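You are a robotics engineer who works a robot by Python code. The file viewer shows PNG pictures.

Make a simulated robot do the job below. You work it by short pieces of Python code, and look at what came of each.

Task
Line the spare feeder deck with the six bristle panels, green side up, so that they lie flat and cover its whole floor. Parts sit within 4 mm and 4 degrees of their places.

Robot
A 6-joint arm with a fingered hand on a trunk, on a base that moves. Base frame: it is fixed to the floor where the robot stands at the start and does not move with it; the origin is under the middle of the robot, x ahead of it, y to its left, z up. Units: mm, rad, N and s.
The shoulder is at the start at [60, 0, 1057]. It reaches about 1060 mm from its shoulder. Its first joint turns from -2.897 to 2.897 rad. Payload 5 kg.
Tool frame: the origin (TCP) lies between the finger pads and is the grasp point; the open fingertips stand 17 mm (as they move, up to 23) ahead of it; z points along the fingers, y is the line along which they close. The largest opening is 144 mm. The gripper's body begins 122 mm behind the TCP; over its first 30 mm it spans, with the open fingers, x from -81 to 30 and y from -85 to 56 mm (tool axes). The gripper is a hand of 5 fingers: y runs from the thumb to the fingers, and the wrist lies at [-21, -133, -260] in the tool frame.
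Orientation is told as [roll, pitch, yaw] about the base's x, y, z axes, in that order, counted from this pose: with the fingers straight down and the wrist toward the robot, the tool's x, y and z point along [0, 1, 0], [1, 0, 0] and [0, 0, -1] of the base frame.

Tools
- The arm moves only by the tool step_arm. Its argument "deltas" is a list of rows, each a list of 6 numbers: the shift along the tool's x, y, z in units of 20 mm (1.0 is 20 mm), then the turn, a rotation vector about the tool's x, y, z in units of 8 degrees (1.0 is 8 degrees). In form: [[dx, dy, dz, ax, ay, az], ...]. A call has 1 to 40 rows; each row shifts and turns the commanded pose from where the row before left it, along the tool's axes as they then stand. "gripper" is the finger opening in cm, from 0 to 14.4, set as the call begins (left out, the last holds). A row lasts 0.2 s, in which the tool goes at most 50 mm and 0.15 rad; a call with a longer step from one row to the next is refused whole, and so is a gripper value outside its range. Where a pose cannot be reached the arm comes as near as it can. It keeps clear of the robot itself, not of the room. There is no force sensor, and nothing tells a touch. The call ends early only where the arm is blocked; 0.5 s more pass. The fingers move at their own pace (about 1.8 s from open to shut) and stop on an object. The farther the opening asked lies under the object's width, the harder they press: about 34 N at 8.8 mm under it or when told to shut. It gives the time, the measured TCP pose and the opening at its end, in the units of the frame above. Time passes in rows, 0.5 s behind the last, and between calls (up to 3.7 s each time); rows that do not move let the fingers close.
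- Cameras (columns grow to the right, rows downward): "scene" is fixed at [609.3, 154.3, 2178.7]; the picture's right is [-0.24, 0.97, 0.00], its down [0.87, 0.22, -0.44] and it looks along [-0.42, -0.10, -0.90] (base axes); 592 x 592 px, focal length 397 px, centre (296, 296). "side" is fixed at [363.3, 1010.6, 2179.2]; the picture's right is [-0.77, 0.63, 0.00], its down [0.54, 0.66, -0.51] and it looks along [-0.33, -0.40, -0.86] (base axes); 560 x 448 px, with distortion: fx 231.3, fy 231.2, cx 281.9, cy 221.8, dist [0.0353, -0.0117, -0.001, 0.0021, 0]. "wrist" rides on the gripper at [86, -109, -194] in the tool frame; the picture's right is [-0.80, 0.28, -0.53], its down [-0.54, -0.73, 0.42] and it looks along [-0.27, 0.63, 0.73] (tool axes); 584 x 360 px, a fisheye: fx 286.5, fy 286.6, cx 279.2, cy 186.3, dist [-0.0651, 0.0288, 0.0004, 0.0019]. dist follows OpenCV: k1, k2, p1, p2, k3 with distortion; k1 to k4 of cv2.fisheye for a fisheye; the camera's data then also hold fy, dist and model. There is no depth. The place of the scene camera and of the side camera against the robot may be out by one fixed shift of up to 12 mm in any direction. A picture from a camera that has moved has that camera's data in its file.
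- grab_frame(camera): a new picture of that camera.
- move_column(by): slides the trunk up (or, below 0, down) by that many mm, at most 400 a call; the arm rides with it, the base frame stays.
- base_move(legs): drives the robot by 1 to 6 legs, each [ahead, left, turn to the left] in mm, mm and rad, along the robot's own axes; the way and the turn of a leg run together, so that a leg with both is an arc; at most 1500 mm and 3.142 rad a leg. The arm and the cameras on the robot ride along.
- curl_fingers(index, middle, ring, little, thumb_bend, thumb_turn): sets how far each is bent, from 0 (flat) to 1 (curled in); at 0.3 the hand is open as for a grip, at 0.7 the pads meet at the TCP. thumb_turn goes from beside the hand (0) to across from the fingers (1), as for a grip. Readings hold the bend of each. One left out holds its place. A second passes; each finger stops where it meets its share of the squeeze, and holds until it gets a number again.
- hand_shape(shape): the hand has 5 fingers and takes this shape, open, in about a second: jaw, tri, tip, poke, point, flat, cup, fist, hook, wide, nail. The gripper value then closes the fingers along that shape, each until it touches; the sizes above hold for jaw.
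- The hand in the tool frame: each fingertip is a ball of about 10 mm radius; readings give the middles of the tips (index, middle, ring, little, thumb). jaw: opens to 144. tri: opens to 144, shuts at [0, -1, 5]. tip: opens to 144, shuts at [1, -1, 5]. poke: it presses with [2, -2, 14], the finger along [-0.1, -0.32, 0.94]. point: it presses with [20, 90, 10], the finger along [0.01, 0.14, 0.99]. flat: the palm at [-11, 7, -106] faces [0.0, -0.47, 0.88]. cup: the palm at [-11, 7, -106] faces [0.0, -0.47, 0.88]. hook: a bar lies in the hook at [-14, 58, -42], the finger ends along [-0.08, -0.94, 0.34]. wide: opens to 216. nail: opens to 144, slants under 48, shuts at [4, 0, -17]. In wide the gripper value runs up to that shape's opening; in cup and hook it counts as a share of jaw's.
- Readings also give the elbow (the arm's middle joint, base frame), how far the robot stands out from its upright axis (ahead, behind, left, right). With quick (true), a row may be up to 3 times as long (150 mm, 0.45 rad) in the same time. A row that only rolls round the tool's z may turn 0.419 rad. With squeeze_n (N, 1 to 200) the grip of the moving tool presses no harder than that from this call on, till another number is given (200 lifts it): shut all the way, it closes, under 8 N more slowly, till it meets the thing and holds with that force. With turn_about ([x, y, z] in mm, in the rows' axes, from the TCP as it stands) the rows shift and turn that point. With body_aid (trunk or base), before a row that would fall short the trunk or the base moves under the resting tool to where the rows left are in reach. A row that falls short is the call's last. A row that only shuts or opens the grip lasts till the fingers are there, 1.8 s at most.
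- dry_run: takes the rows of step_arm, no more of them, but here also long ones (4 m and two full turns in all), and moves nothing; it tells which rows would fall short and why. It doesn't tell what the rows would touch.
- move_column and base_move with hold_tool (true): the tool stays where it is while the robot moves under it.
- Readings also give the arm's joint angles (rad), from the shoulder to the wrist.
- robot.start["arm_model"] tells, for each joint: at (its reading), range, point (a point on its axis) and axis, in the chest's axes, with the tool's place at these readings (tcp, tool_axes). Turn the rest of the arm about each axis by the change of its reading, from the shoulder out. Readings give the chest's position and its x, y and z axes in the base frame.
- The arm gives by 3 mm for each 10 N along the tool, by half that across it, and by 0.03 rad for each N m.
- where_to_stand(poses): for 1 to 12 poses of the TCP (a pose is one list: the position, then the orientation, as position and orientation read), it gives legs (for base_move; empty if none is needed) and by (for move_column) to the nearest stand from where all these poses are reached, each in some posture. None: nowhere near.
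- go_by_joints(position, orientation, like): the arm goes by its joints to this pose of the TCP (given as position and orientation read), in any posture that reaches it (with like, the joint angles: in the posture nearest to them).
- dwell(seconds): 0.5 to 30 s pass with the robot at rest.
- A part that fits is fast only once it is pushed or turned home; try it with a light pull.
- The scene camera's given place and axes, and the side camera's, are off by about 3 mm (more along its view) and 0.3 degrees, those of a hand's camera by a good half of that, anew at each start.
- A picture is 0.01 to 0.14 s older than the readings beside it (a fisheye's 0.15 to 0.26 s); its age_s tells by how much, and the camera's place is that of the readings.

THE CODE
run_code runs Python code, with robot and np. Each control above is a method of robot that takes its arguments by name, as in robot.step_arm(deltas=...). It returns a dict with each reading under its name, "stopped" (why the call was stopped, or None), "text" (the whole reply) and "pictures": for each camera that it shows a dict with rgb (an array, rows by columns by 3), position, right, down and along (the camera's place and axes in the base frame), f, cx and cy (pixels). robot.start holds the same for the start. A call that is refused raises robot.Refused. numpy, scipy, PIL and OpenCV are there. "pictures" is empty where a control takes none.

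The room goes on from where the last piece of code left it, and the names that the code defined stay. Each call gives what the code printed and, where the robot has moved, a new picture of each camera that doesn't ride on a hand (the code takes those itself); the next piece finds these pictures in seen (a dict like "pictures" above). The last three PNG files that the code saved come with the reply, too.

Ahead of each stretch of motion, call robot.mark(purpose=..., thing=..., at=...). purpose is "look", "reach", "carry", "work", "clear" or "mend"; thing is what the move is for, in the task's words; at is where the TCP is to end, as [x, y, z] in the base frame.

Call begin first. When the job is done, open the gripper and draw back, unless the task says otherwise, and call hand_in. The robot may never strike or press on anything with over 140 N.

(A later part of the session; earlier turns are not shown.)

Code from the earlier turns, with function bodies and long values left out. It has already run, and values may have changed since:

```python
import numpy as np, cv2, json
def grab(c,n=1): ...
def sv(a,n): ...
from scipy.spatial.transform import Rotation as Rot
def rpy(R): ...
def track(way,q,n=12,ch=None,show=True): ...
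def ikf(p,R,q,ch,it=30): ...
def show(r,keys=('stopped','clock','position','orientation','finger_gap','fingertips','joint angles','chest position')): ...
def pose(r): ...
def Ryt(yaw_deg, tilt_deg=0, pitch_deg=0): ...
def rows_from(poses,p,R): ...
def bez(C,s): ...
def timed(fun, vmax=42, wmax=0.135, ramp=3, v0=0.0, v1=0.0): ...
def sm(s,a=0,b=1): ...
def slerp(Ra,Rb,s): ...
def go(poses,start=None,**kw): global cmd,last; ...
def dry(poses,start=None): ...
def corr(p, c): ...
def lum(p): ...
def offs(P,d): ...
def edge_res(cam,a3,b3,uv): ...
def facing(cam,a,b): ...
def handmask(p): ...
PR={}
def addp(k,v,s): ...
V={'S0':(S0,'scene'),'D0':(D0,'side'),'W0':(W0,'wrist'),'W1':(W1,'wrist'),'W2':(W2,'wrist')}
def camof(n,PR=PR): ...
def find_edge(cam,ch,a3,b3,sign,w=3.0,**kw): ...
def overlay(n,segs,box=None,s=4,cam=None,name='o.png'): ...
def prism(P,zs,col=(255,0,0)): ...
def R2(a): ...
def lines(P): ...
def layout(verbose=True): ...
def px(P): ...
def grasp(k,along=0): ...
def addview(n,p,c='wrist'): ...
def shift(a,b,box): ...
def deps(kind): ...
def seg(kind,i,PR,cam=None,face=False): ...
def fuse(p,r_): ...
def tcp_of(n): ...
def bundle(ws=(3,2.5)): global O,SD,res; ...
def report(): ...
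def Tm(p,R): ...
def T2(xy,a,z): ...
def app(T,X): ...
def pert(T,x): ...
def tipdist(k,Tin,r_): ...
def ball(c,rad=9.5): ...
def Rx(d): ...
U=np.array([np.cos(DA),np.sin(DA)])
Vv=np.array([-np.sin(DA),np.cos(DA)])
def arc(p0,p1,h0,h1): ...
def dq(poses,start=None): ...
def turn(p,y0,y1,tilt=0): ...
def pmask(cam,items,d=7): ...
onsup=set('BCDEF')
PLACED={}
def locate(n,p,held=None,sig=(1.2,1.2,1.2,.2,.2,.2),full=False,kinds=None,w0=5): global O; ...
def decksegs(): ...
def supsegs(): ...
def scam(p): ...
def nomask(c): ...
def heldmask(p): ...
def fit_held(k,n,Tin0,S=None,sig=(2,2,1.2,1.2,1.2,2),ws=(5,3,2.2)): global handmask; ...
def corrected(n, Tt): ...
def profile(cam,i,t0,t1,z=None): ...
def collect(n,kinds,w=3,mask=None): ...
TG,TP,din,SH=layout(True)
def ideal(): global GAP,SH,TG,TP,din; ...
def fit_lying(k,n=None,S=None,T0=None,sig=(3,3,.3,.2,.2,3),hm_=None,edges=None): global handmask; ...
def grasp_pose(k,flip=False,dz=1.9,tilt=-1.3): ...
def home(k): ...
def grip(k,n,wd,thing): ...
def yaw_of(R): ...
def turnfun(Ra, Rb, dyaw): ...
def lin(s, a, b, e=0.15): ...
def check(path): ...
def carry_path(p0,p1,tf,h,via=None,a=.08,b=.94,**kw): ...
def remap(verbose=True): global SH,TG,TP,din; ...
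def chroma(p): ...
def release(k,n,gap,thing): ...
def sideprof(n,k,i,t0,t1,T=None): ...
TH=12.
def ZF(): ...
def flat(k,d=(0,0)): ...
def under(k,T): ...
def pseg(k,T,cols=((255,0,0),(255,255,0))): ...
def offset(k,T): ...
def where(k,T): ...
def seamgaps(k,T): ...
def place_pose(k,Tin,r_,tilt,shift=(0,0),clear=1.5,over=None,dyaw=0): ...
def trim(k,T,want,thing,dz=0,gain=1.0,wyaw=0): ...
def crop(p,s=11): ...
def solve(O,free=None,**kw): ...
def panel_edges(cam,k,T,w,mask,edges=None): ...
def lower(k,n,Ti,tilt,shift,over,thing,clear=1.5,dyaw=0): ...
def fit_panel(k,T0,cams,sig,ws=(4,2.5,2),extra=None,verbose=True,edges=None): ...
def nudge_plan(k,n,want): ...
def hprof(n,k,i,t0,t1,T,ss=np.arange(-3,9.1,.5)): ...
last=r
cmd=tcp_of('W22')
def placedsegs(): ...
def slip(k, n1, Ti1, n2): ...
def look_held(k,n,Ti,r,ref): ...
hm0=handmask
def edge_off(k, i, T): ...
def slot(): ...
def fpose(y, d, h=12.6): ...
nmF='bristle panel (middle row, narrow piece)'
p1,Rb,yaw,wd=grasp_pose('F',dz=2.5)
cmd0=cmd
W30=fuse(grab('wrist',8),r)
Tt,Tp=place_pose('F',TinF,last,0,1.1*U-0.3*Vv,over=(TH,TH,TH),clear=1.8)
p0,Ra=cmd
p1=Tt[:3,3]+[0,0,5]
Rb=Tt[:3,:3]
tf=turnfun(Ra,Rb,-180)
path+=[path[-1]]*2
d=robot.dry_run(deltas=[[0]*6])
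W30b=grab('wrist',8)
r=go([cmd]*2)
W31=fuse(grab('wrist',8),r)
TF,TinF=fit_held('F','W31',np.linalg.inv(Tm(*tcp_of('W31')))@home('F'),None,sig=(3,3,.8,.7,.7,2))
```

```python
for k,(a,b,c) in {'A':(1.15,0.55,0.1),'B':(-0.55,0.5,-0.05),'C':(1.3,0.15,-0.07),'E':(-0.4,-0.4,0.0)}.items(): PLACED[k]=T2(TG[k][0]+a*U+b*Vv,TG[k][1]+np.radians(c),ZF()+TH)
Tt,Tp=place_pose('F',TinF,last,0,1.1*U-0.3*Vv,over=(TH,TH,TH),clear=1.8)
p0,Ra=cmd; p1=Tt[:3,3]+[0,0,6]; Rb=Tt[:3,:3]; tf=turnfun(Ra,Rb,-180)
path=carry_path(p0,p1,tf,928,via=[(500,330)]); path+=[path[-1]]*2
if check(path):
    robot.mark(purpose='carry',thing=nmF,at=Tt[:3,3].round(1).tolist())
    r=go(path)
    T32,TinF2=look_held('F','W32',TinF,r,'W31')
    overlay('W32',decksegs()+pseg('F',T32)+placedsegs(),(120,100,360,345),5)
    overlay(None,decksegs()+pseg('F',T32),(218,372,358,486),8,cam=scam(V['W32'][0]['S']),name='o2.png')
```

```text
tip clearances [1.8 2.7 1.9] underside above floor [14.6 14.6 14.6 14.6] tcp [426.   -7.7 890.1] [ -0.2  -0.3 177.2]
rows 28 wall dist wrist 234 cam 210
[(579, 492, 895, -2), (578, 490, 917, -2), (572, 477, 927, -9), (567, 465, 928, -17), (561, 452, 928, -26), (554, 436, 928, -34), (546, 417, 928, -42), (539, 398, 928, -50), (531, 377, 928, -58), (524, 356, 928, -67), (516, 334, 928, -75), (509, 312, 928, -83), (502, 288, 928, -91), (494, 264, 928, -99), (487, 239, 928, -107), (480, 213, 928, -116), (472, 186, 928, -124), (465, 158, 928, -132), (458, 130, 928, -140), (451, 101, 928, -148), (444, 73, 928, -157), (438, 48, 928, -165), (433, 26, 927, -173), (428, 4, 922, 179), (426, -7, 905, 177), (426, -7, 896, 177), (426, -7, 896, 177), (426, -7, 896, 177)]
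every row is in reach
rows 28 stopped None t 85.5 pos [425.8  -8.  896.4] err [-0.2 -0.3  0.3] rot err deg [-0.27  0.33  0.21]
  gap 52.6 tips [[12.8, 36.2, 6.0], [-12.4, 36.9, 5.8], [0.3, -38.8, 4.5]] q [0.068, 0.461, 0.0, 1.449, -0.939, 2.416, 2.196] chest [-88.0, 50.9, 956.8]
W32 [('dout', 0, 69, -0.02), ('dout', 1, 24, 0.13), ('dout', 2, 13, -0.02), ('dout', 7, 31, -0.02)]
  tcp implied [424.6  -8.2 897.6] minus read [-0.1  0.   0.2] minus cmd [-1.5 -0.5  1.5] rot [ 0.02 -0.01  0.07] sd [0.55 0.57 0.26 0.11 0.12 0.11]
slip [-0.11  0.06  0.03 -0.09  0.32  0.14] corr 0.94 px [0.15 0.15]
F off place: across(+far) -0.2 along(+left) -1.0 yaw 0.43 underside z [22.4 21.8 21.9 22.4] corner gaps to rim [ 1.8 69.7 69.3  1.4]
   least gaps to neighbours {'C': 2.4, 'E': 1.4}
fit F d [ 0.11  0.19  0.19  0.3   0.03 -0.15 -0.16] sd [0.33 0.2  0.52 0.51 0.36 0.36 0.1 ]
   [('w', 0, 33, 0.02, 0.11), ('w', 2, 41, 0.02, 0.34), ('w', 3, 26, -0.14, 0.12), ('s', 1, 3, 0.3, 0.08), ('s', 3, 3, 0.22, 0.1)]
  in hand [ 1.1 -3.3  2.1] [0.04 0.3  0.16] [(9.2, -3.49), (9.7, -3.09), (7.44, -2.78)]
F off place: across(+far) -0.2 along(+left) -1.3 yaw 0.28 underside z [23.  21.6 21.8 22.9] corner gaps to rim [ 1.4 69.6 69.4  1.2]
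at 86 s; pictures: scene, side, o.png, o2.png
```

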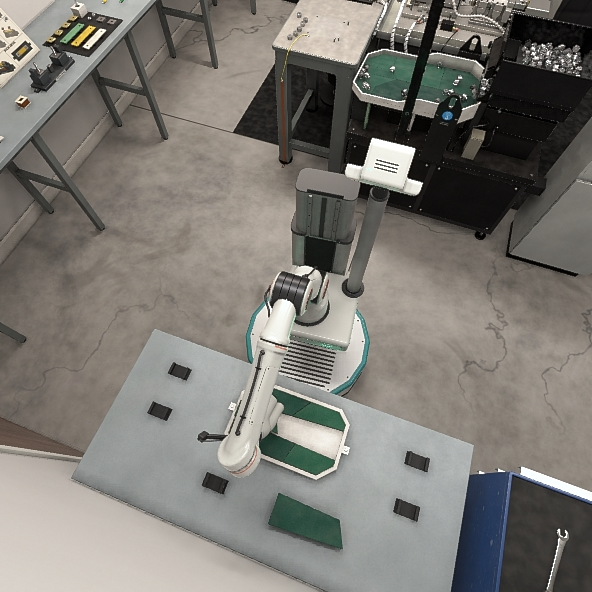

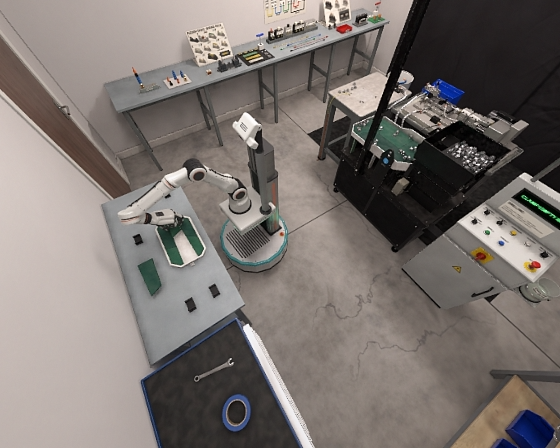

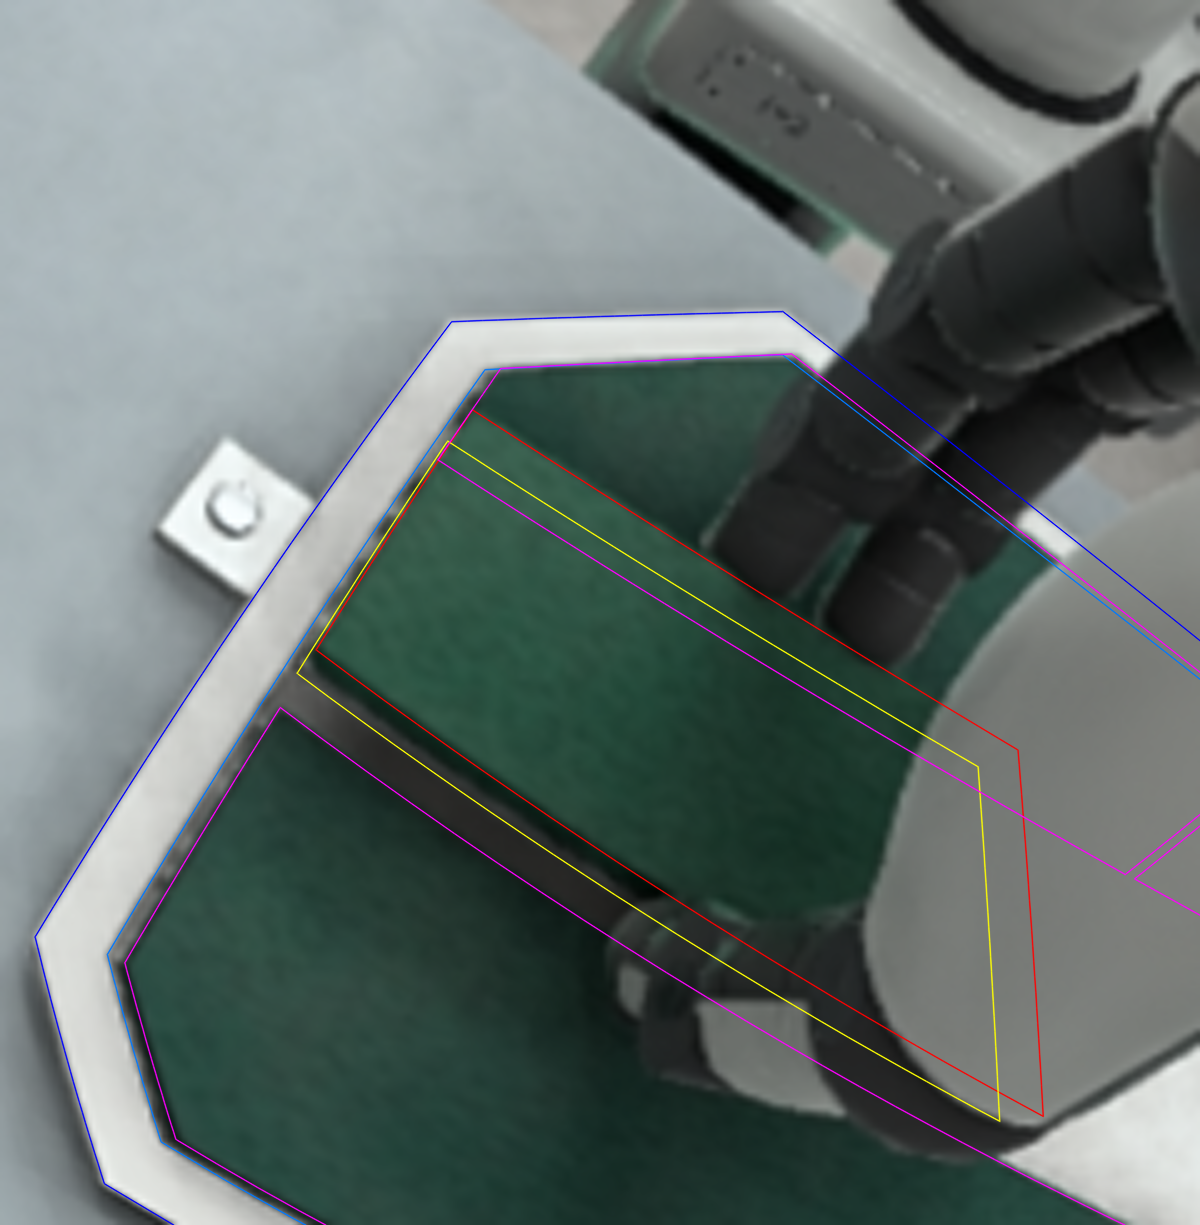

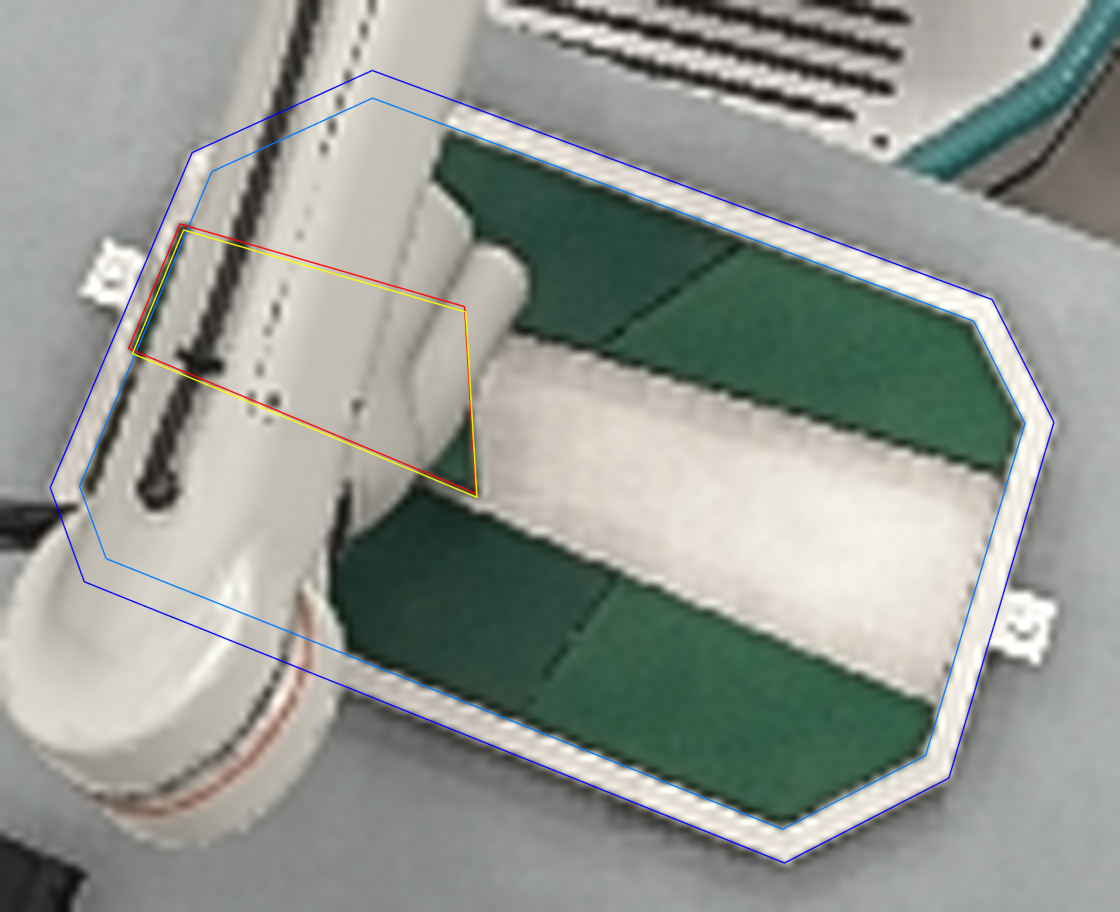

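```python
def lower2(k,n,Ti,shift,thing,clear=1.6,dyaw=0):
    Tt,Tp=place_pose(k,Ti,last,0,shift,over=(TH,TH,TH),clear=clear,dyaw=dyaw); where(k,Tp); seamgaps(k,Tp)
    p1,Rb=corrected(n,Tt); p0,Ra=cmd; print('move',(p1-p0).round(1),np.degrees(Rot.from_matrix(Rb@Ra.T).as_rotvec()).round(2))
    path=[(p0+(p1-p0)*[a,a,b],slerp(Ra,Rb,a)) for a,b in ((.7,.4),(1,.85),(1,1),(1,1),(1,1))]
    robot.mark(purpose='carry',thing=thing,at=p1.round(1).tolist()); return go(path)
r=lower2('F','W32',TinF2,1.0*U-0.3*Vv,nmF,dyaw=0.05)
T33,TinF3=look_held('F','W33',TinF2,r,'W32')
W33c=dict(camof('W33')); W33c['img']=W33c['img']*1.6
overlay(None,decksegs()+pseg('F',T33)+placedsegs(),(140,150,320,330),6,cam=W33c)
```

```text
tip clearances [2.4 2.7 1.6] underside above floor [15.5 15.5 15.5 15.5] tcp [425.8  -7.6 890.9] [-1.000e-01 -6.000e-01  1.771e+02]
F off place: across(+far) 1.0 along(+left) -0.3 yaw 0.05 underside z [15.5 15.5 15.5 15.5] corner gaps to rim [ 2.3 68.  70.9  2.3]
   least gaps to neighbours {'C': 1.7, 'E': 3.0}
move [ 1.3  0.6 -6.6] [ 0.24 -0.02 -0.38]
rows 5 stopped None t 86.6 pos [428.7  -8.4 889.4] err [ 1.4 -1.3 -0. ] rot err deg [-0.01  0.1   0.07]
  gap 52.4 tips [[12.8, 36.2, 6.0], [-12.4, 36.9, 5.8], [-0.3, -40.3, 3.9]] q [0.075, 0.473, 0.0, 1.447, -0.913, 2.391, 2.213] chest [-88.0, 50.9, 956.8]
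W33 [('dout', 0, 74, -0.02), ('dout', 1, 24, 0.07), ('dout', 2, 13, -0.01), ('dout', 6, 3, 0.05), ('dout', 7, 31, 0.09)]
  tcp implied [427.2  -8.1 890.7] minus read [-0.3  0.2 -0.8] minus cmd [-0.1 -1.   1.3] rot [-0.03 -0.05 -0.02] sd [0.53 0.56 0.21 0.11 0.11 0.11]
slip [ 0.5  -0.42 -0.14  1.07  0.69  0.55] corr 0.97 px [0.61 0.17]
F off place: across(+far) 2.1 along(+left) -0.5 yaw 0.39 underside z [16.4 14.6 13.9 15.5] corner gaps to rim [ 2.3 67.4 71.6  2. ]
   least gaps to neighbours {'C': 0.3, 'E': 3.7}
fit F d [ 0.16  0.14  0.11  0.11 -0.13 -0.17  0.01] sd [0.33 0.21 0.53 0.5  0.35 0.35 0.12]
   [('w', 0, 34, 0.01, 0.11), ('w', 2, 45, 0.04, 0.32), ('w', 3, 26, -0.02, 0.09), ('s', 1, 3, -0.19, 0.14)]
  in hand [ 0.6 -2.7  2.4] [-0.12  0.11  0.17] [(8.77, -3.06), (9.03, -2.28), (9.51, -2.35)]
F off place: across(+far) 1.9 along(+left) -0.6 yaw 0.22 underside z [16.6 14.5 14.  15.8] corner gaps to rim [ 2.1 67.4 71.6  1.9]
at 87 s; pictures: scene, side, o.png
```

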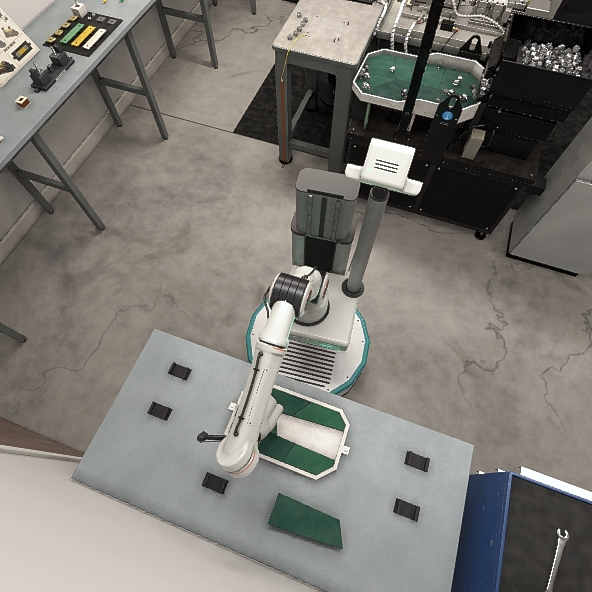

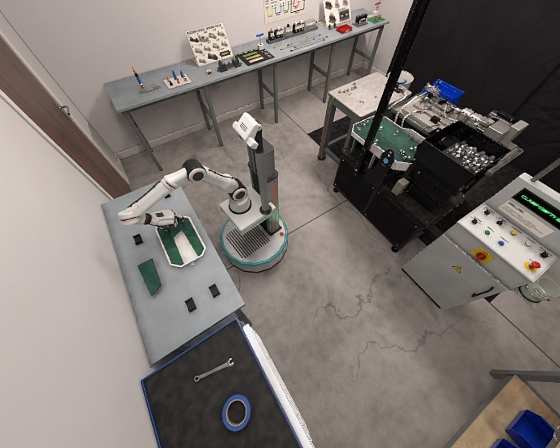

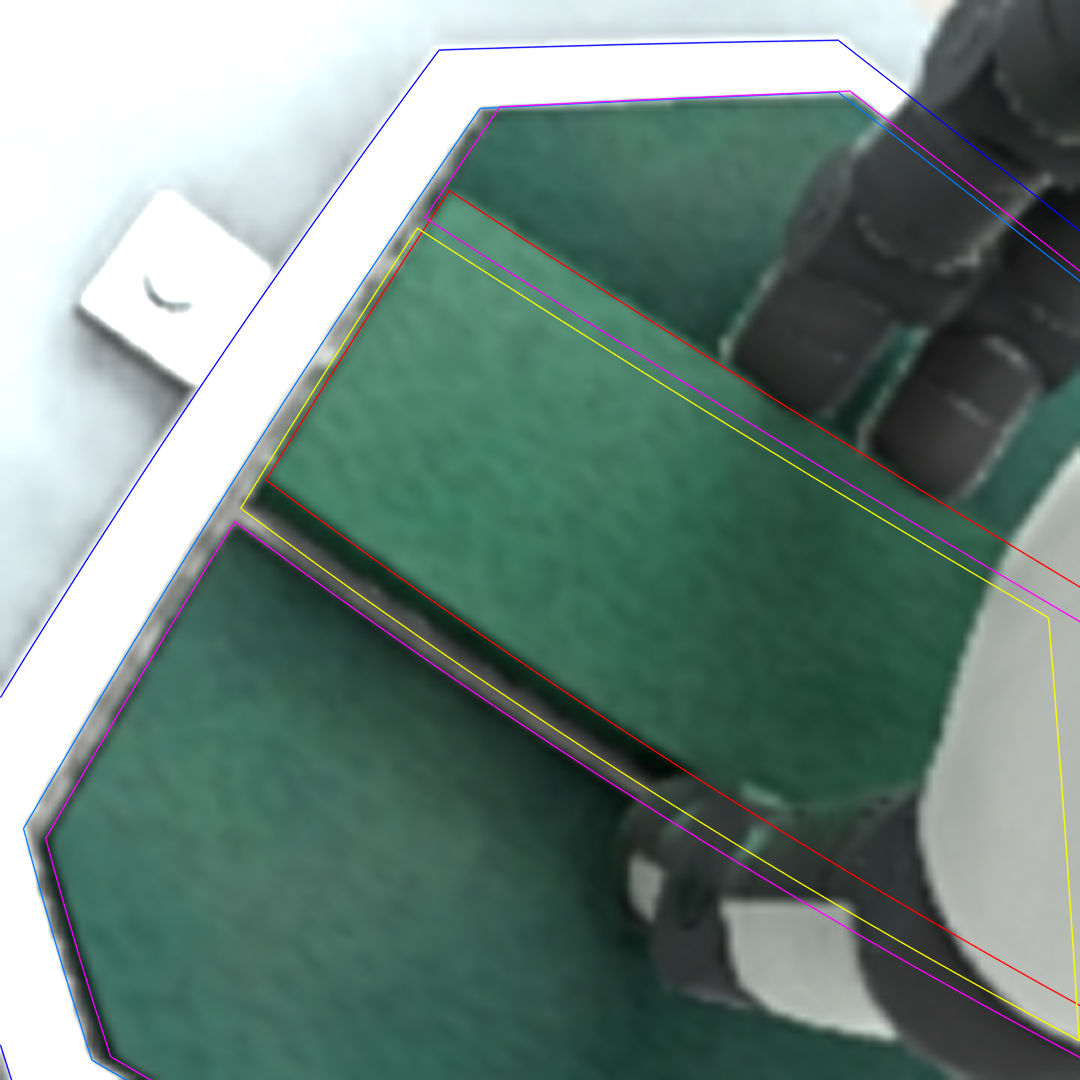

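```python
p0,Ra=cmd; p1=p0+np.r_[-0.9*U+0.1*Vv,0.6]
robot.mark(purpose='carry',thing=nmF,at=p1.round(1).tolist()); r=go([(p1,Ra)]*3)
T34,TinF4=look_held('F','W34',TinF3,r,'W33')
```

```text
rows 3 stopped None t 87.3 pos [425.6  -6.4 889.9] err [-0.8  0.5 -0.1] rot err deg [-0.01  0.1   0.07]
  gap 52.4 tips [[12.8, 36.2, 6.0], [-12.4, 36.9, 5.8], [-0.3, -40.3, 3.9]] q [0.073, 0.469, 0.0, 1.452, -0.909, 2.389, 2.215] chest [-88.0, 50.9, 956.8]
W34 [('dout', 0, 74, 0.01), ('dout', 1, 24, 0.11), ('dout', 2, 13, -0.03), ('dout', 6, 3, 0.06), ('dout', 7, 31, -0.04)]
  tcp implied [426.   -7.5 890.8] minus read [ 0.6 -0.1 -0.1] minus cmd [-0.4 -0.6  0.8] rot [-0.01 -0.07  0.08] sd [0.53 0.56 0.17 0.11 0.11 0.11]
slip [-0.13  0.44 -0.15 -0.09 -0.3  -0.53] corr 0.97 px [0.46 0.28]
F off place: across(+far) 0.9 along(+left) -0.4 yaw -0.03 underside z [16.1 14.6 14.1 15.5] corner gaps to rim [ 2.2 68.  70.8  2.3]
   least gaps to neighbours {'C': 1.9, 'E': 2.9}
fit F d [ 0.21  0.16  0.07  0.15 -0.05 -0.1   0.  ] sd [0.33 0.21 0.53 0.5  0.36 0.35 0.11]
   [('w', 0, 35, 0.01, 0.13), ('w', 2, 46, 0.03, 0.32), ('w', 3, 26, -0.01, 0.1), ('s', 1, 3, -0.07, 0.09)]
  in hand [ 1.1 -2.8  2.5] [-0.04  0.15  0.1 ] [(8.76, -3.01), (9.23, -2.26), (9.34, -2.01)]
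F off place: across(+far) 0.7 along(+left) -0.6 yaw -0.13 underside z [16.3 14.4 14.1 15.7] corner gaps to rim [ 2.  68.1 70.7  2.1]
at 87 s; pictures: scene, side
```

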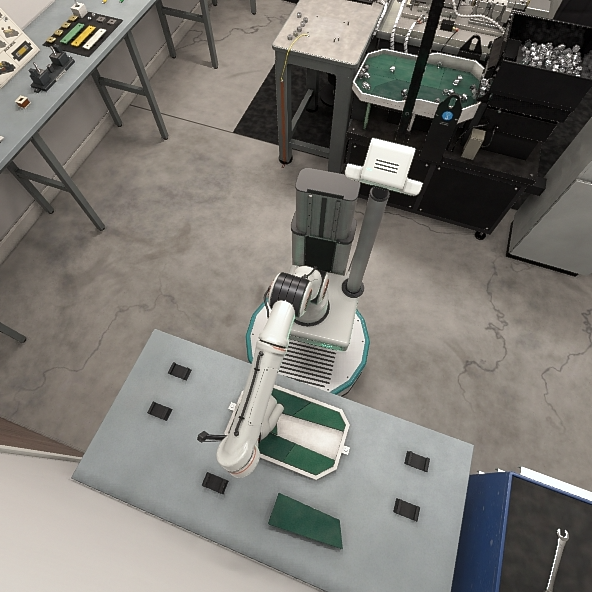

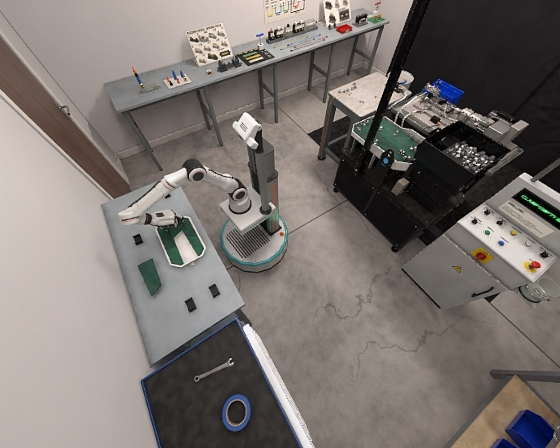

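```python
release('F','W35',6.6,nmF)
W35c=dict(camof('W35')); W35c['img']=W35c['img']*1.5
sv(cv2.resize(W35c['img'][150:330,140:320],None,fx=6,fy=6,interpolation=cv2.INTER_CUBIC),'w.png')
overlay(None,decksegs()+placedsegs(),(218,372,358,486),8,cam=scam(V['W35'][0]['S']),name='o2.png')
```

```text
rows 3 stopped None t 89.0 pos [425.5  -6.4 890.1] err [-0.9  0.5  0.1] rot err deg [-0.01  0.1   0.07]
  gap 65.3 tips [[13.5, 42.9, 5.4], [-12.5, 43.1, 5.7], [-0.1, -45.5, 4.0]] q [0.073, 0.469, 0.0, 1.452, -0.909, 2.389, 2.215] chest [-88.0, 50.9, 956.8]
W35 [('dout', 0, 74, 0.01), ('dout', 1, 24, 0.06), ('dout', 2, 13, -0.03), ('dout', 7, 31, -0.01)]
  tcp implied [426.2  -7.4 891.1] minus read [ 0.9 -0.   0. ] minus cmd [-0.3 -0.5  1.1] rot [ 0.01 -0.05  0.02] sd [0.53 0.56 0.25 0.11 0.12 0.11]
fit F d [ 0.59 -1.18 -0.33  0.18  0.23 -0.48 -0.01] sd [1.02 0.3  2.1  1.07 1.05 0.62 0.12]
   [('w', 0, 35, -0.01, 0.08), ('w', 2, 47, 0.0, 0.08), ('w', 3, 25, 0.01, 0.11), ('s', 1, 5, 0.03, 0.27)]
F off place: across(+far) -0.7 along(+left) 1.1 yaw -0.48 underside z [-0.  -0.4 -0.6 -0.3] corner gaps to rim [ 3.5 69.  69.6  3.9]
fit F d [ 0.41 -1.17 -0.08 -0.    0.07 -0.61 -0.02] sd [0.21 0.22 0.28 0.2  0.18 0.23 0.11]
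   [('w', 0, 35, -0.07, 0.09), ('w', 2, 47, -0.04, 0.08), ('w', 3, 25, 0.03, 0.09), ('s', 1, 5, 0.06, 0.26)]
F off place: across(+far) -0.5 along(+left) 1.1 yaw -0.61 underside z [-0.1 -0.  -0.1 -0.1] corner gaps to rim [ 3.5 68.7 69.9  4. ]
   least gaps to neighbours {'C': 2.7, 'E': 0.9}
at 89 s; pictures: scene, side, o.png, w.png, o2.png
```

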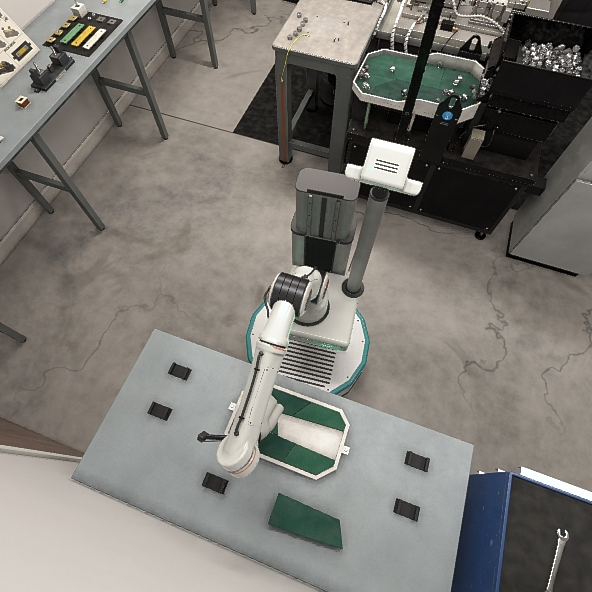

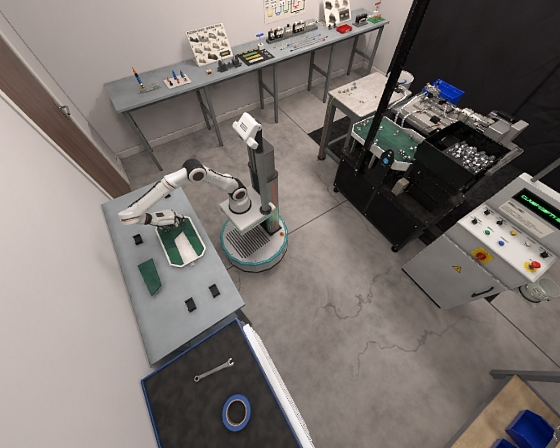

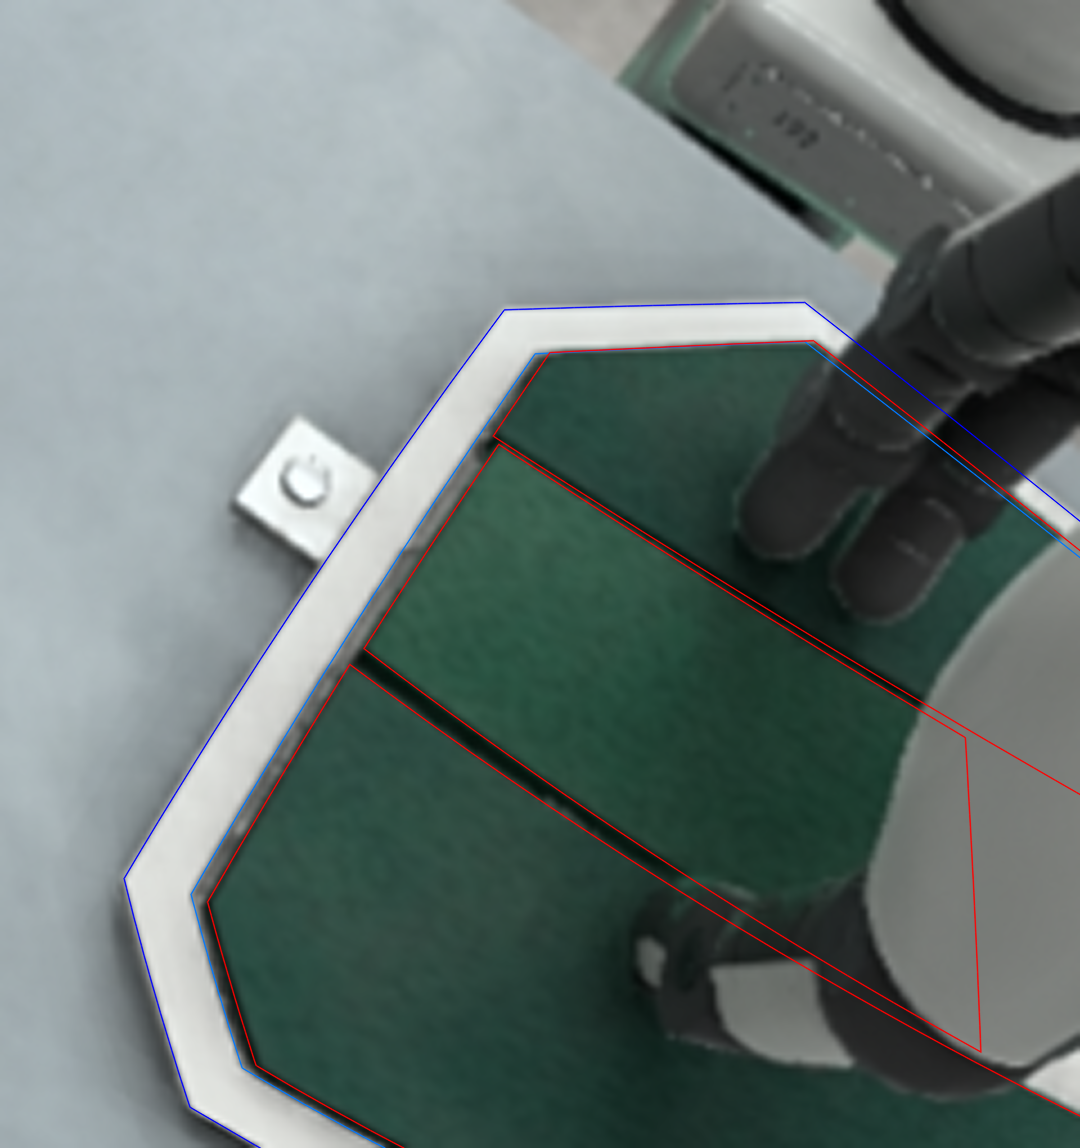

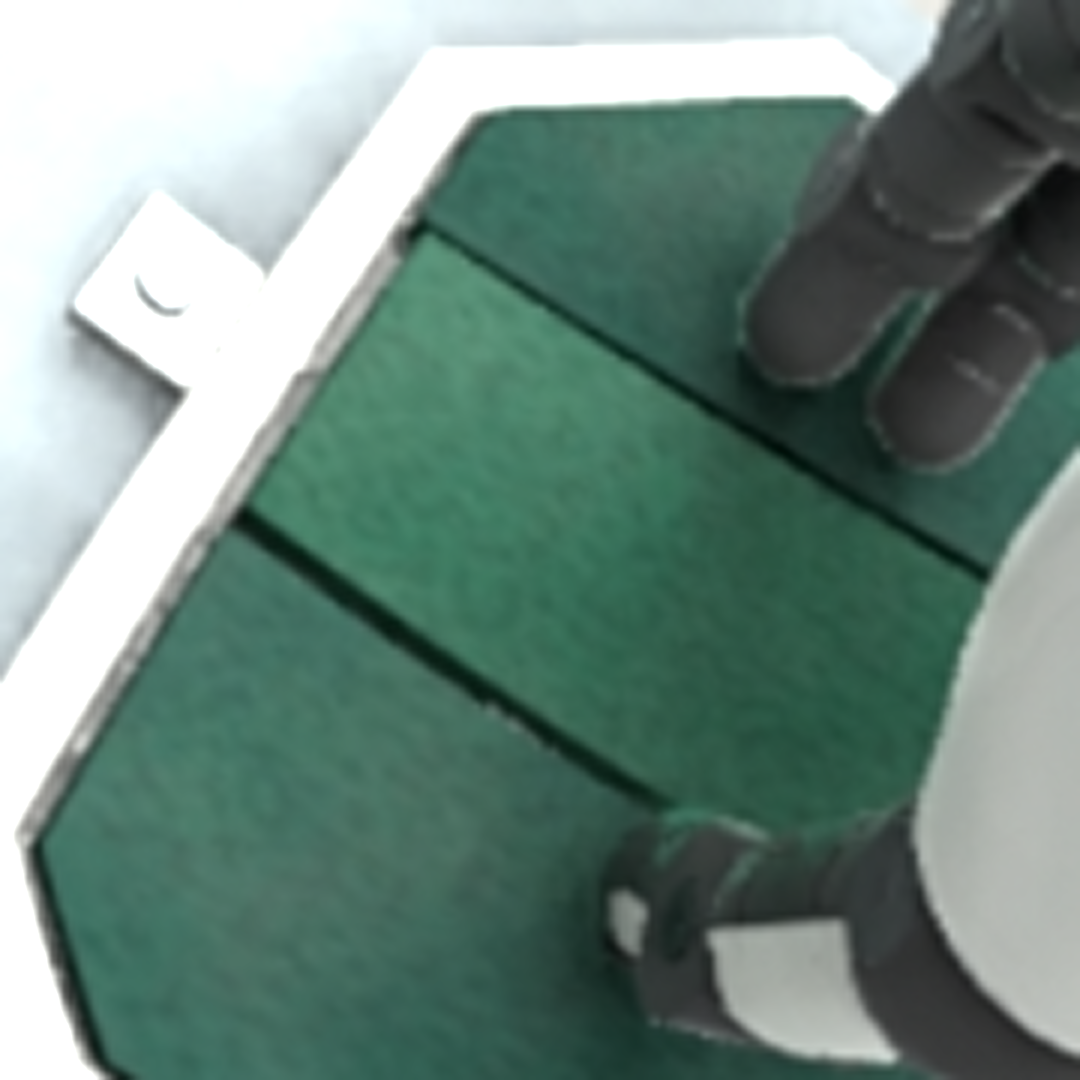

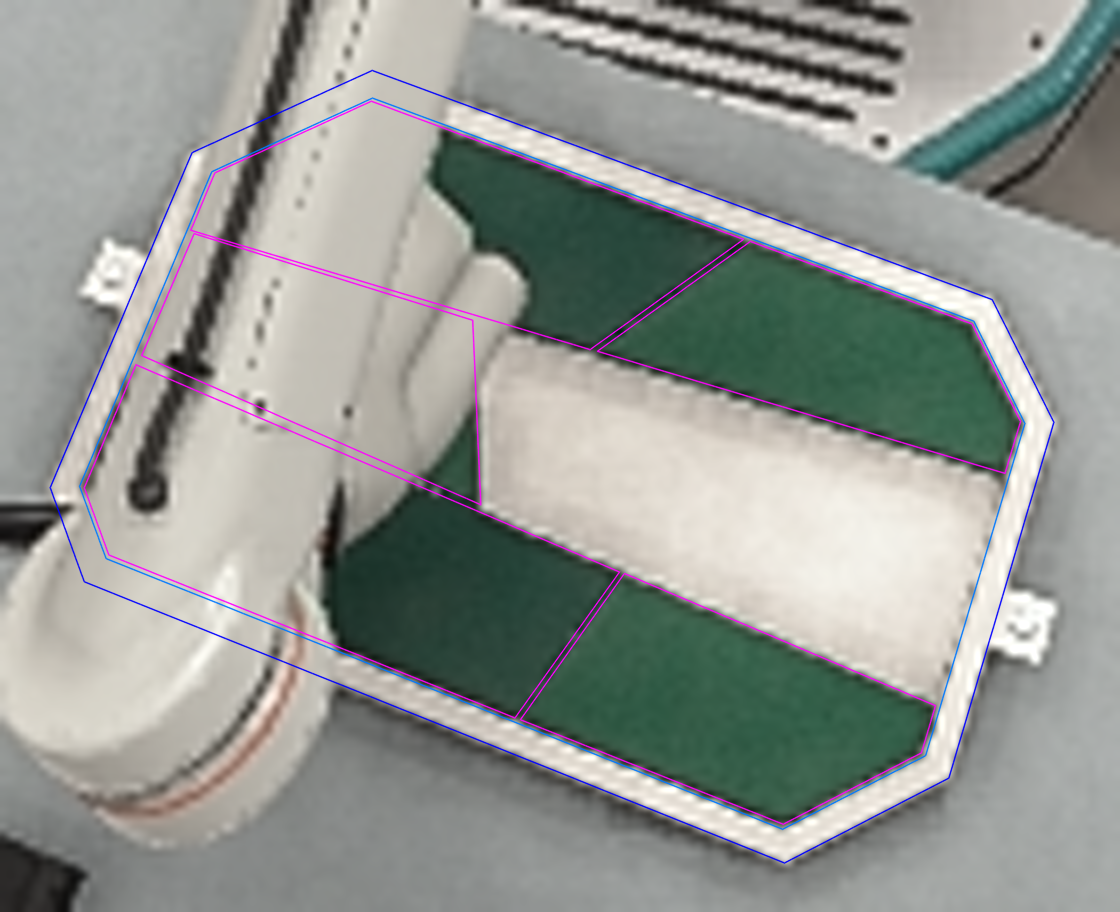

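```python
Q=app(PLACED['F'],np.c_[SH['F'],np.zeros(4)])[:,:2]; n_,c_=lines(Q); mid=(Q[1]+Q[2])/2; ne=n_[1]; print(Q.round(1),ne)
errv=tcp_of('W35')[0]-cmd[0]; ti=np.array(last['fingertips'][0]); p0,Ra=cmd
Rp=Ryt(yaw_of(Ra),10.5)
def ipose(back,h=12.6):
    c=mid+ne*9.6+Vv*back; return np.r_[c,ZF()+h]-Rp@ti-errv,Rp
a=ipose(8,27)[0]; b=ipose(8)[0]
C_=[p0,p0+[0,0,16],a+[-5,-15,8],a+[0,0,4],b]
path=timed(lambda s:(bez(C_,s),slerp(Ra,Rp,sm(s,.1,.7))),vmax=26,ramp=2.5,v1=.1)
path+=[ipose(3),ipose(-1),ipose(-3.6),ipose(-3.6),ipose(-3.6)]
for p,R in path: print(p.round(1),'index',(p+errv+R@ti-[0,0,ZF()]).round(1),'thumb h',round((p+errv+R@last['fingertips'][4])[2]-ZF(),1), 'past F end %.1f'%((p+errv+R@ti)[:2]@ne-c_[1]))
t=dq(path); print(t)
```

```text
[[444.8 -79. ]
 [467.4  67.1]
 [400.1  45.8]
 [393.9 -72.8]] [-0.3012811   0.95353537]
[428.1  -3.7 895. ] index [384.3 -15.3  29.7] thumb h 30.7 past F end -53.6
[435.1   9.1 900.1] index [391.3  -2.5  34.1] thumb h 36.7 past F end -43.5
[445.7  29.  903.3] index [402.3  17.3  35. ] thumb h 42.4 past F end -27.8
[456.3  49.2 904.1] index [413.5  37.5  33.2] thumb h 46.0 past F end -12.0
[466.5  69.4 902. ] index [424.3  57.7  29. ] thumb h 46.2 past F end 4.0
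[473.1  83.4 894. ] index [430.9  71.6  20.9] thumb h 38.4 past F end 15.3
[473.9  85.3 885.7] index [431.7  73.6  12.6] thumb h 30.1 past F end 16.9
[473.3  80.3 885.7] index [431.2  68.6  12.6] thumb h 30.1 past F end 12.3
[472.9  76.4 885.7] index [430.7  64.6  12.6] thumb h 30.1 past F end 8.7
[472.6  73.8 885.7] index [430.4  62.   12.6] thumb h 30.1 past F end 6.3
[472.6  73.8 885.7] index [430.4  62.   12.6] thumb h 30.1 past F end 6.3
[472.6  73.8 885.7] index [430.4  62.   12.6] thumb h 30.1 past F end 6.3
every row is in reach
at 89 s; pictures: scene, side
```

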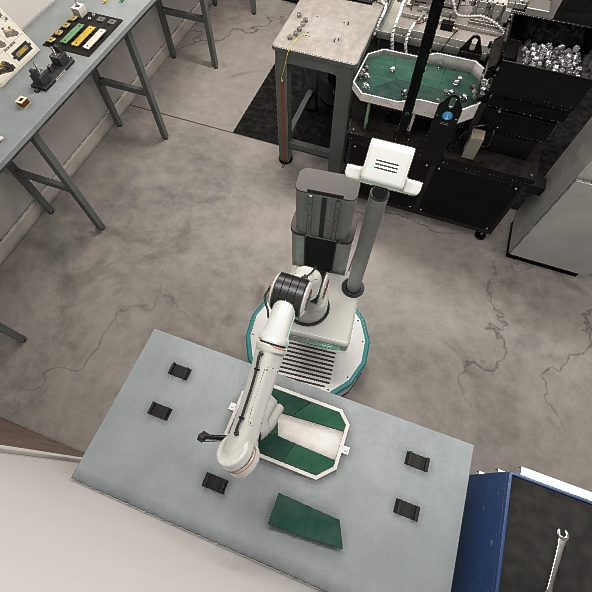

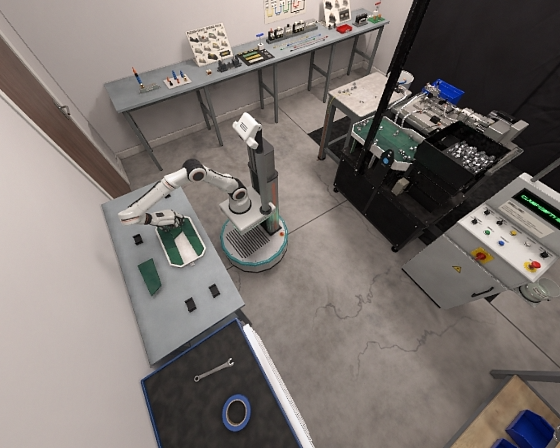

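```python
path=path[:-5]+[ipose(3),ipose(-1.5),ipose(-4.3),ipose(-4.3),ipose(-4.3)]
robot.mark(purpose='work',thing=nmF,at=path[-1][0].round(1).tolist())
r=go(path)
W36=fuse(grab('wrist',8),r); S36=grab('scene',6); W36['S']=S36
locate('W36',W36,sig=(1,1,1,.15,.15,.15))
PLACED['F']=fit_lying('F','W36',None,hm_=hm0); seamgaps('F',PLACED['F'])
for k in 'CE': fit_lying(k,'W36',None,hm_=hm0)
W36c=dict(camof('W36')); W36c['img']=W36c['img']*1.3
overlay(None,decksegs()+placedsegs(),(70,70,340,330),4.5,cam=W36c)
```

```text
rows 12 stopped None t 91.5 pos [471.4  74.5 885.4] err [-1.1  1.4 -0.3] rot err deg [-0.27  0.15 -0.15]
  gap 65.4 tips [[13.5, 42.9, 5.4], [-12.5, 43.1, 5.7], [-0.1, -45.5, 4.0]] q [-0.073, 0.438, 0.0, 1.461, -0.668, 2.11, 2.543] chest [-88.0, 51.1, 956.8]
W36 [('dout', 0, 65, 0.01), ('dout', 1, 22, 0.05), ('dout', 2, 107, -0.03), ('dout', 6, 41, 0.05), ('dout', 7, 34, -0.08)]
  tcp implied [470.4  74.1 885.8] minus read [ 0.2  0.4 -0.7] minus cmd [-2.1  1.   0.1] rot [0.01 0.01 0.05] sd [0.61 0.49 0.2  0.1  0.1  0.08]
fit F d [-0.26  1.37 -0.1  -0.03  0.03 -0.24  0.  ] sd [0.16 0.11 0.2  0.19 0.17 0.14 0.12]
   [('w', 0, 84, -0.08, 0.12), ('w', 1, 19, -0.0, 0.12), ('w', 2, 61, -0.02, 0.07), ('w', 3, 25, -0.01, 0.07)]
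F off place: across(+far) -0.1 along(+left) -0.2 yaw -0.85 underside z [-0.2 -0.1 -0.2 -0.3] corner gaps to rim [ 2.  67.9 70.5  2.8]
   least gaps to neighbours {'C': 1.9, 'E': 0.9}
fit C d [ 0.2  -0.34 -0.1  -0.03  0.01  0.04  0.  ] sd [0.12 0.17 0.27 0.19 0.19 0.1  0.12]
   [('w', 0, 15, -0.08, 0.11), ('w', 1, 97, 0.1, 0.1), ('w', 3, 65, -0.04, 0.13), ('w', 4, 27, 0.07, 0.07)]
C off place: across(+far) 1.1 along(+left) 0.5 yaw -0.03 underside z [-0.1 -0.1 -0.1 -0.1 -0.2] corner gaps to rim [ 2.2  1.6  1.5 64.4  3.1]
fit E d [-0.28  0.61 -0.12  0.08 -0.24 -0.29  0.  ] sd [0.29 0.17 0.29 0.19 0.17 0.25 0.12]
   [('w', 0, 41, -0.02, 0.1), ('w', 1, 30, -0.17, 0.15), ('w', 2, 9, 0.06, 0.05), ('w', 3, 63, -0.38, 0.09)]
E off place: across(+far) -0.7 along(+left) 0.2 yaw -0.29 underside z [-0.1 -0.4 -0.2 -0.1  0.1] corner gaps to rim [ 2.5  1.6  1.8  2.6 64.4]
at 92 s; pictures: scene, side, o.png
```

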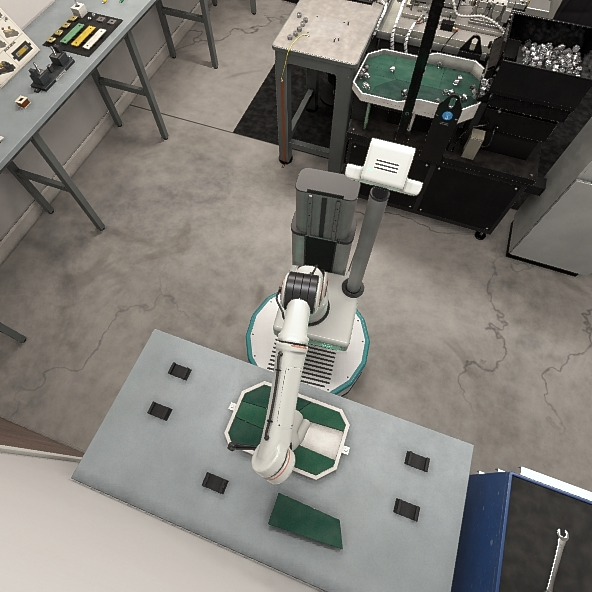

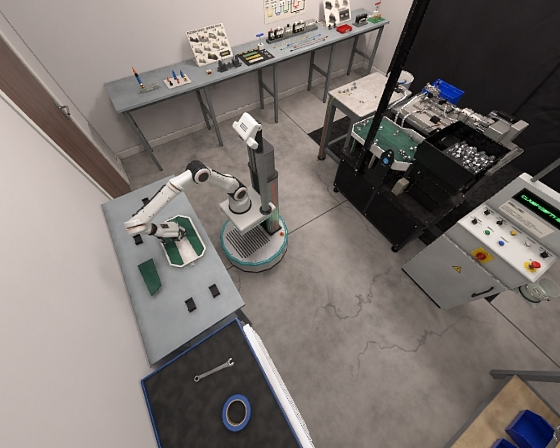

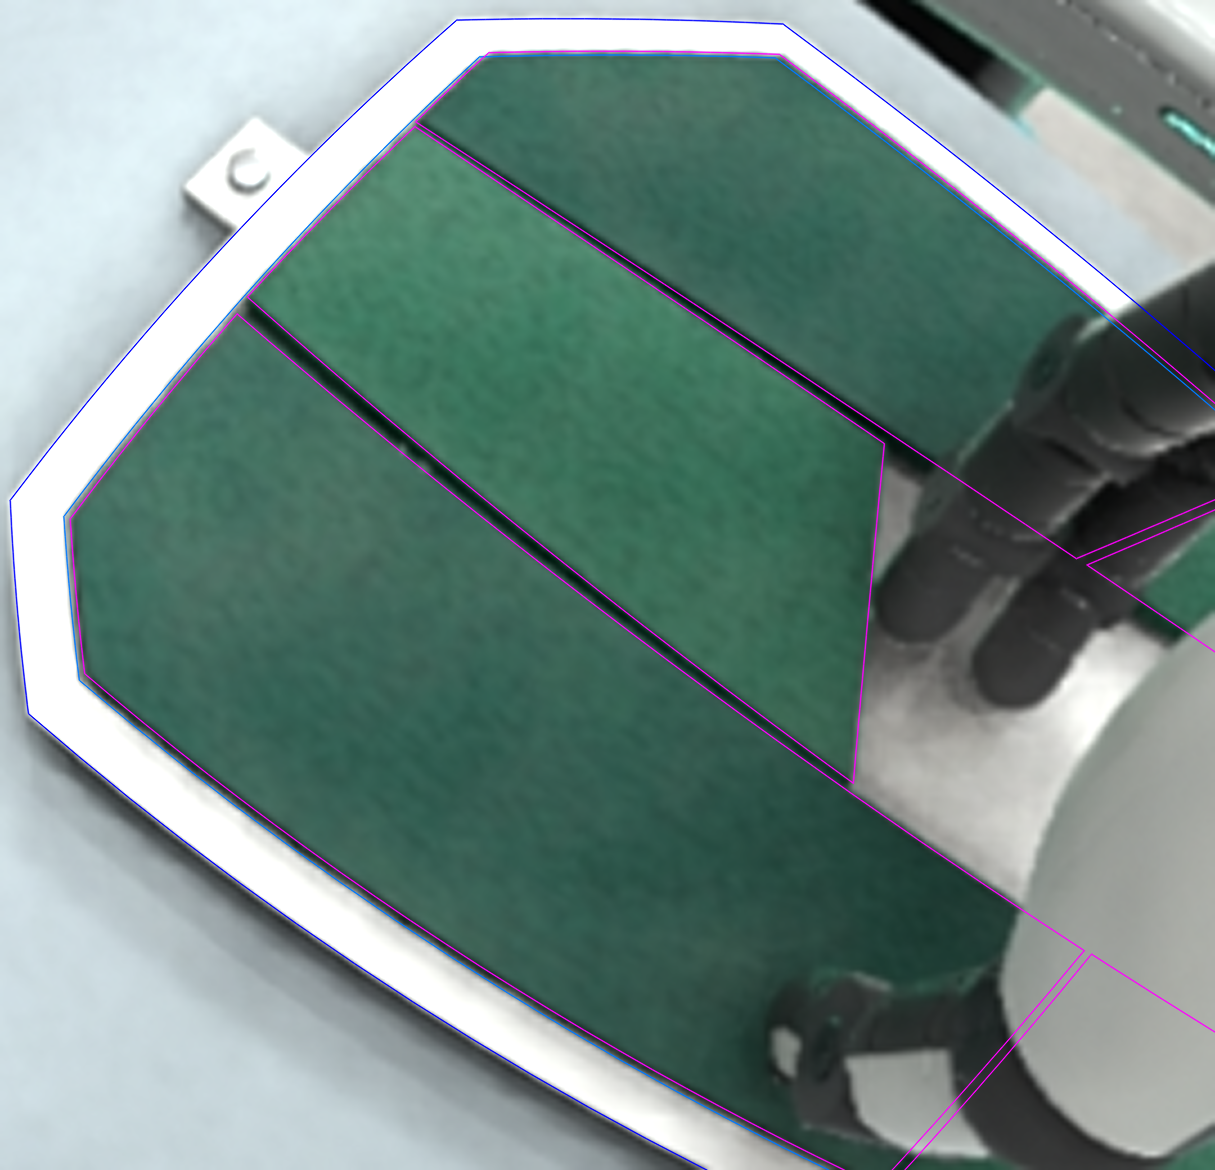

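```python
nmD='bristle panel (middle row, wide piece)'
p0,Ra=cmd; pp=p0-np.r_[Vv*2.2,0]
robot.mark(purpose='work',thing=nmF,at=pp.round(1).tolist())
r=go([(pp,Ra)]*2)
W37=fuse(grab('wrist',8),r)
p1,Rb,yaw,wd=grasp_pose('D',dz=2.8); p0,Ra=cmd; tf=turnfun(Ra,Rb,180)
def fun(s):
    u=lin(s,.1,.95,.25); h=928; z=h+(p0[2]-h)*(1-np.sin(np.pi/2*min(1,s/.17)))+(p1[2]-h)*(1-np.sin(np.pi/2*min(1,(1-s)/.17)))
    return np.r_[p0[:2]+(p1[:2]-p0[:2])*u+Vv*5*sm(s,0,.03)*(1-u),z],tf(lin(s,.09,.92),sm(s,.15,.7))
path=timed(fun,vmax=40,wmax=.146,ramp=3); path+=[path[-1]]*2
if check(path):
    robot.mark(purpose='reach',thing=nmD,at=p1.round(1).tolist())
    r=go(path,gripper=10.2)
    W38=fuse(grab('wrist',8),r); S38=grab('scene',10)
    locate('W38',W38,sig=(1.2,1.2,1.2,.15,.15,.15))
    overlay('W38',supsegs()+decksegs(),(0,0,400,360),3)
    print('panel top in tool',(np.linalg.inv(Tm(*tcp_of('W38')))@home('D'))[:3,3].round(1))
    overlay(None,decksegs()+placedsegs(),(218,372,358,486),8,cam=scam(S38),name='o2.png')
```

```text
rows 2 stopped None t 92.2 pos [470.   71.7 884.9] err [-2.3  0.8 -0.8] rot err deg [-0.22  0.14 -0.25]
  gap 65.7 tips [[12.0, 43.0, 6.7], [-12.5, 43.1, 5.7], [-0.1, -45.5, 4.0]] q [-0.068, 0.436, 0.0, 1.461, -0.668, 2.11, 2.539] chest [-88.0, 51.3, 956.8]
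rows 28 wall dist wrist 245 cam 155
[(472, 74, 894, 176), (472, 75, 916, 176), (476, 78, 928, -176), (482, 81, 928, -168), (488, 85, 928, -159), (496, 90, 928, -151), (505, 96, 928, -143), (515, 102, 928, -134), (526, 109, 928, -126), (536, 115, 928, -118), (546, 122, 928, -109), (557, 128, 928, -101), (567, 135, 928, -93), (577, 141, 928, -84), (588, 148, 928, -76), (598, 154, 928, -68), (609, 161, 928, -60), (619, 167, 928, -51), (629, 174, 928, -43), (640, 180, 928, -34), (650, 186, 928, -26), (658, 191, 928, -18), (666, 196, 927, -9), (674, 202, 917, -2), (676, 203, 895, -2), (676, 203, 885, -2), (676, 203, 885, -2), (676, 203, 885, -2)]
every row is in reach
rows 28 stopped None t 97.9 pos [674.  204.3 885.7] err [-2.3  1.2 -0.1] rot err deg [-0.22  0.11  0.07]
  gap 102.8 tips [[11.8, 61.6, 5.6], [-12.1, 61.2, 6.3], [-0.3, -61.7, 5.5]] q [-0.246, 0.436, 0.0, 1.52, -0.503, 0.654, 0.342] chest [-87.9, 51.4, 956.8]
W38 [('PD', 0, 34, 0.06), ('PD', 2, 46, 0.03), ('PD', 3, 37, 0.02)]
  tcp implied [674.1 204.  885.7] minus read [ 0.1 -0.6 -0.8] minus cmd [-2.2  0.8 -0.1] rot [-0.03  0.04 -0.  ] sd [0.63 0.56 0.6  0.13 0.13 0.12]
panel top in tool [-0.7  1.   2.7]
at 98 s; pictures: scene, side, o.png, o2.png
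```

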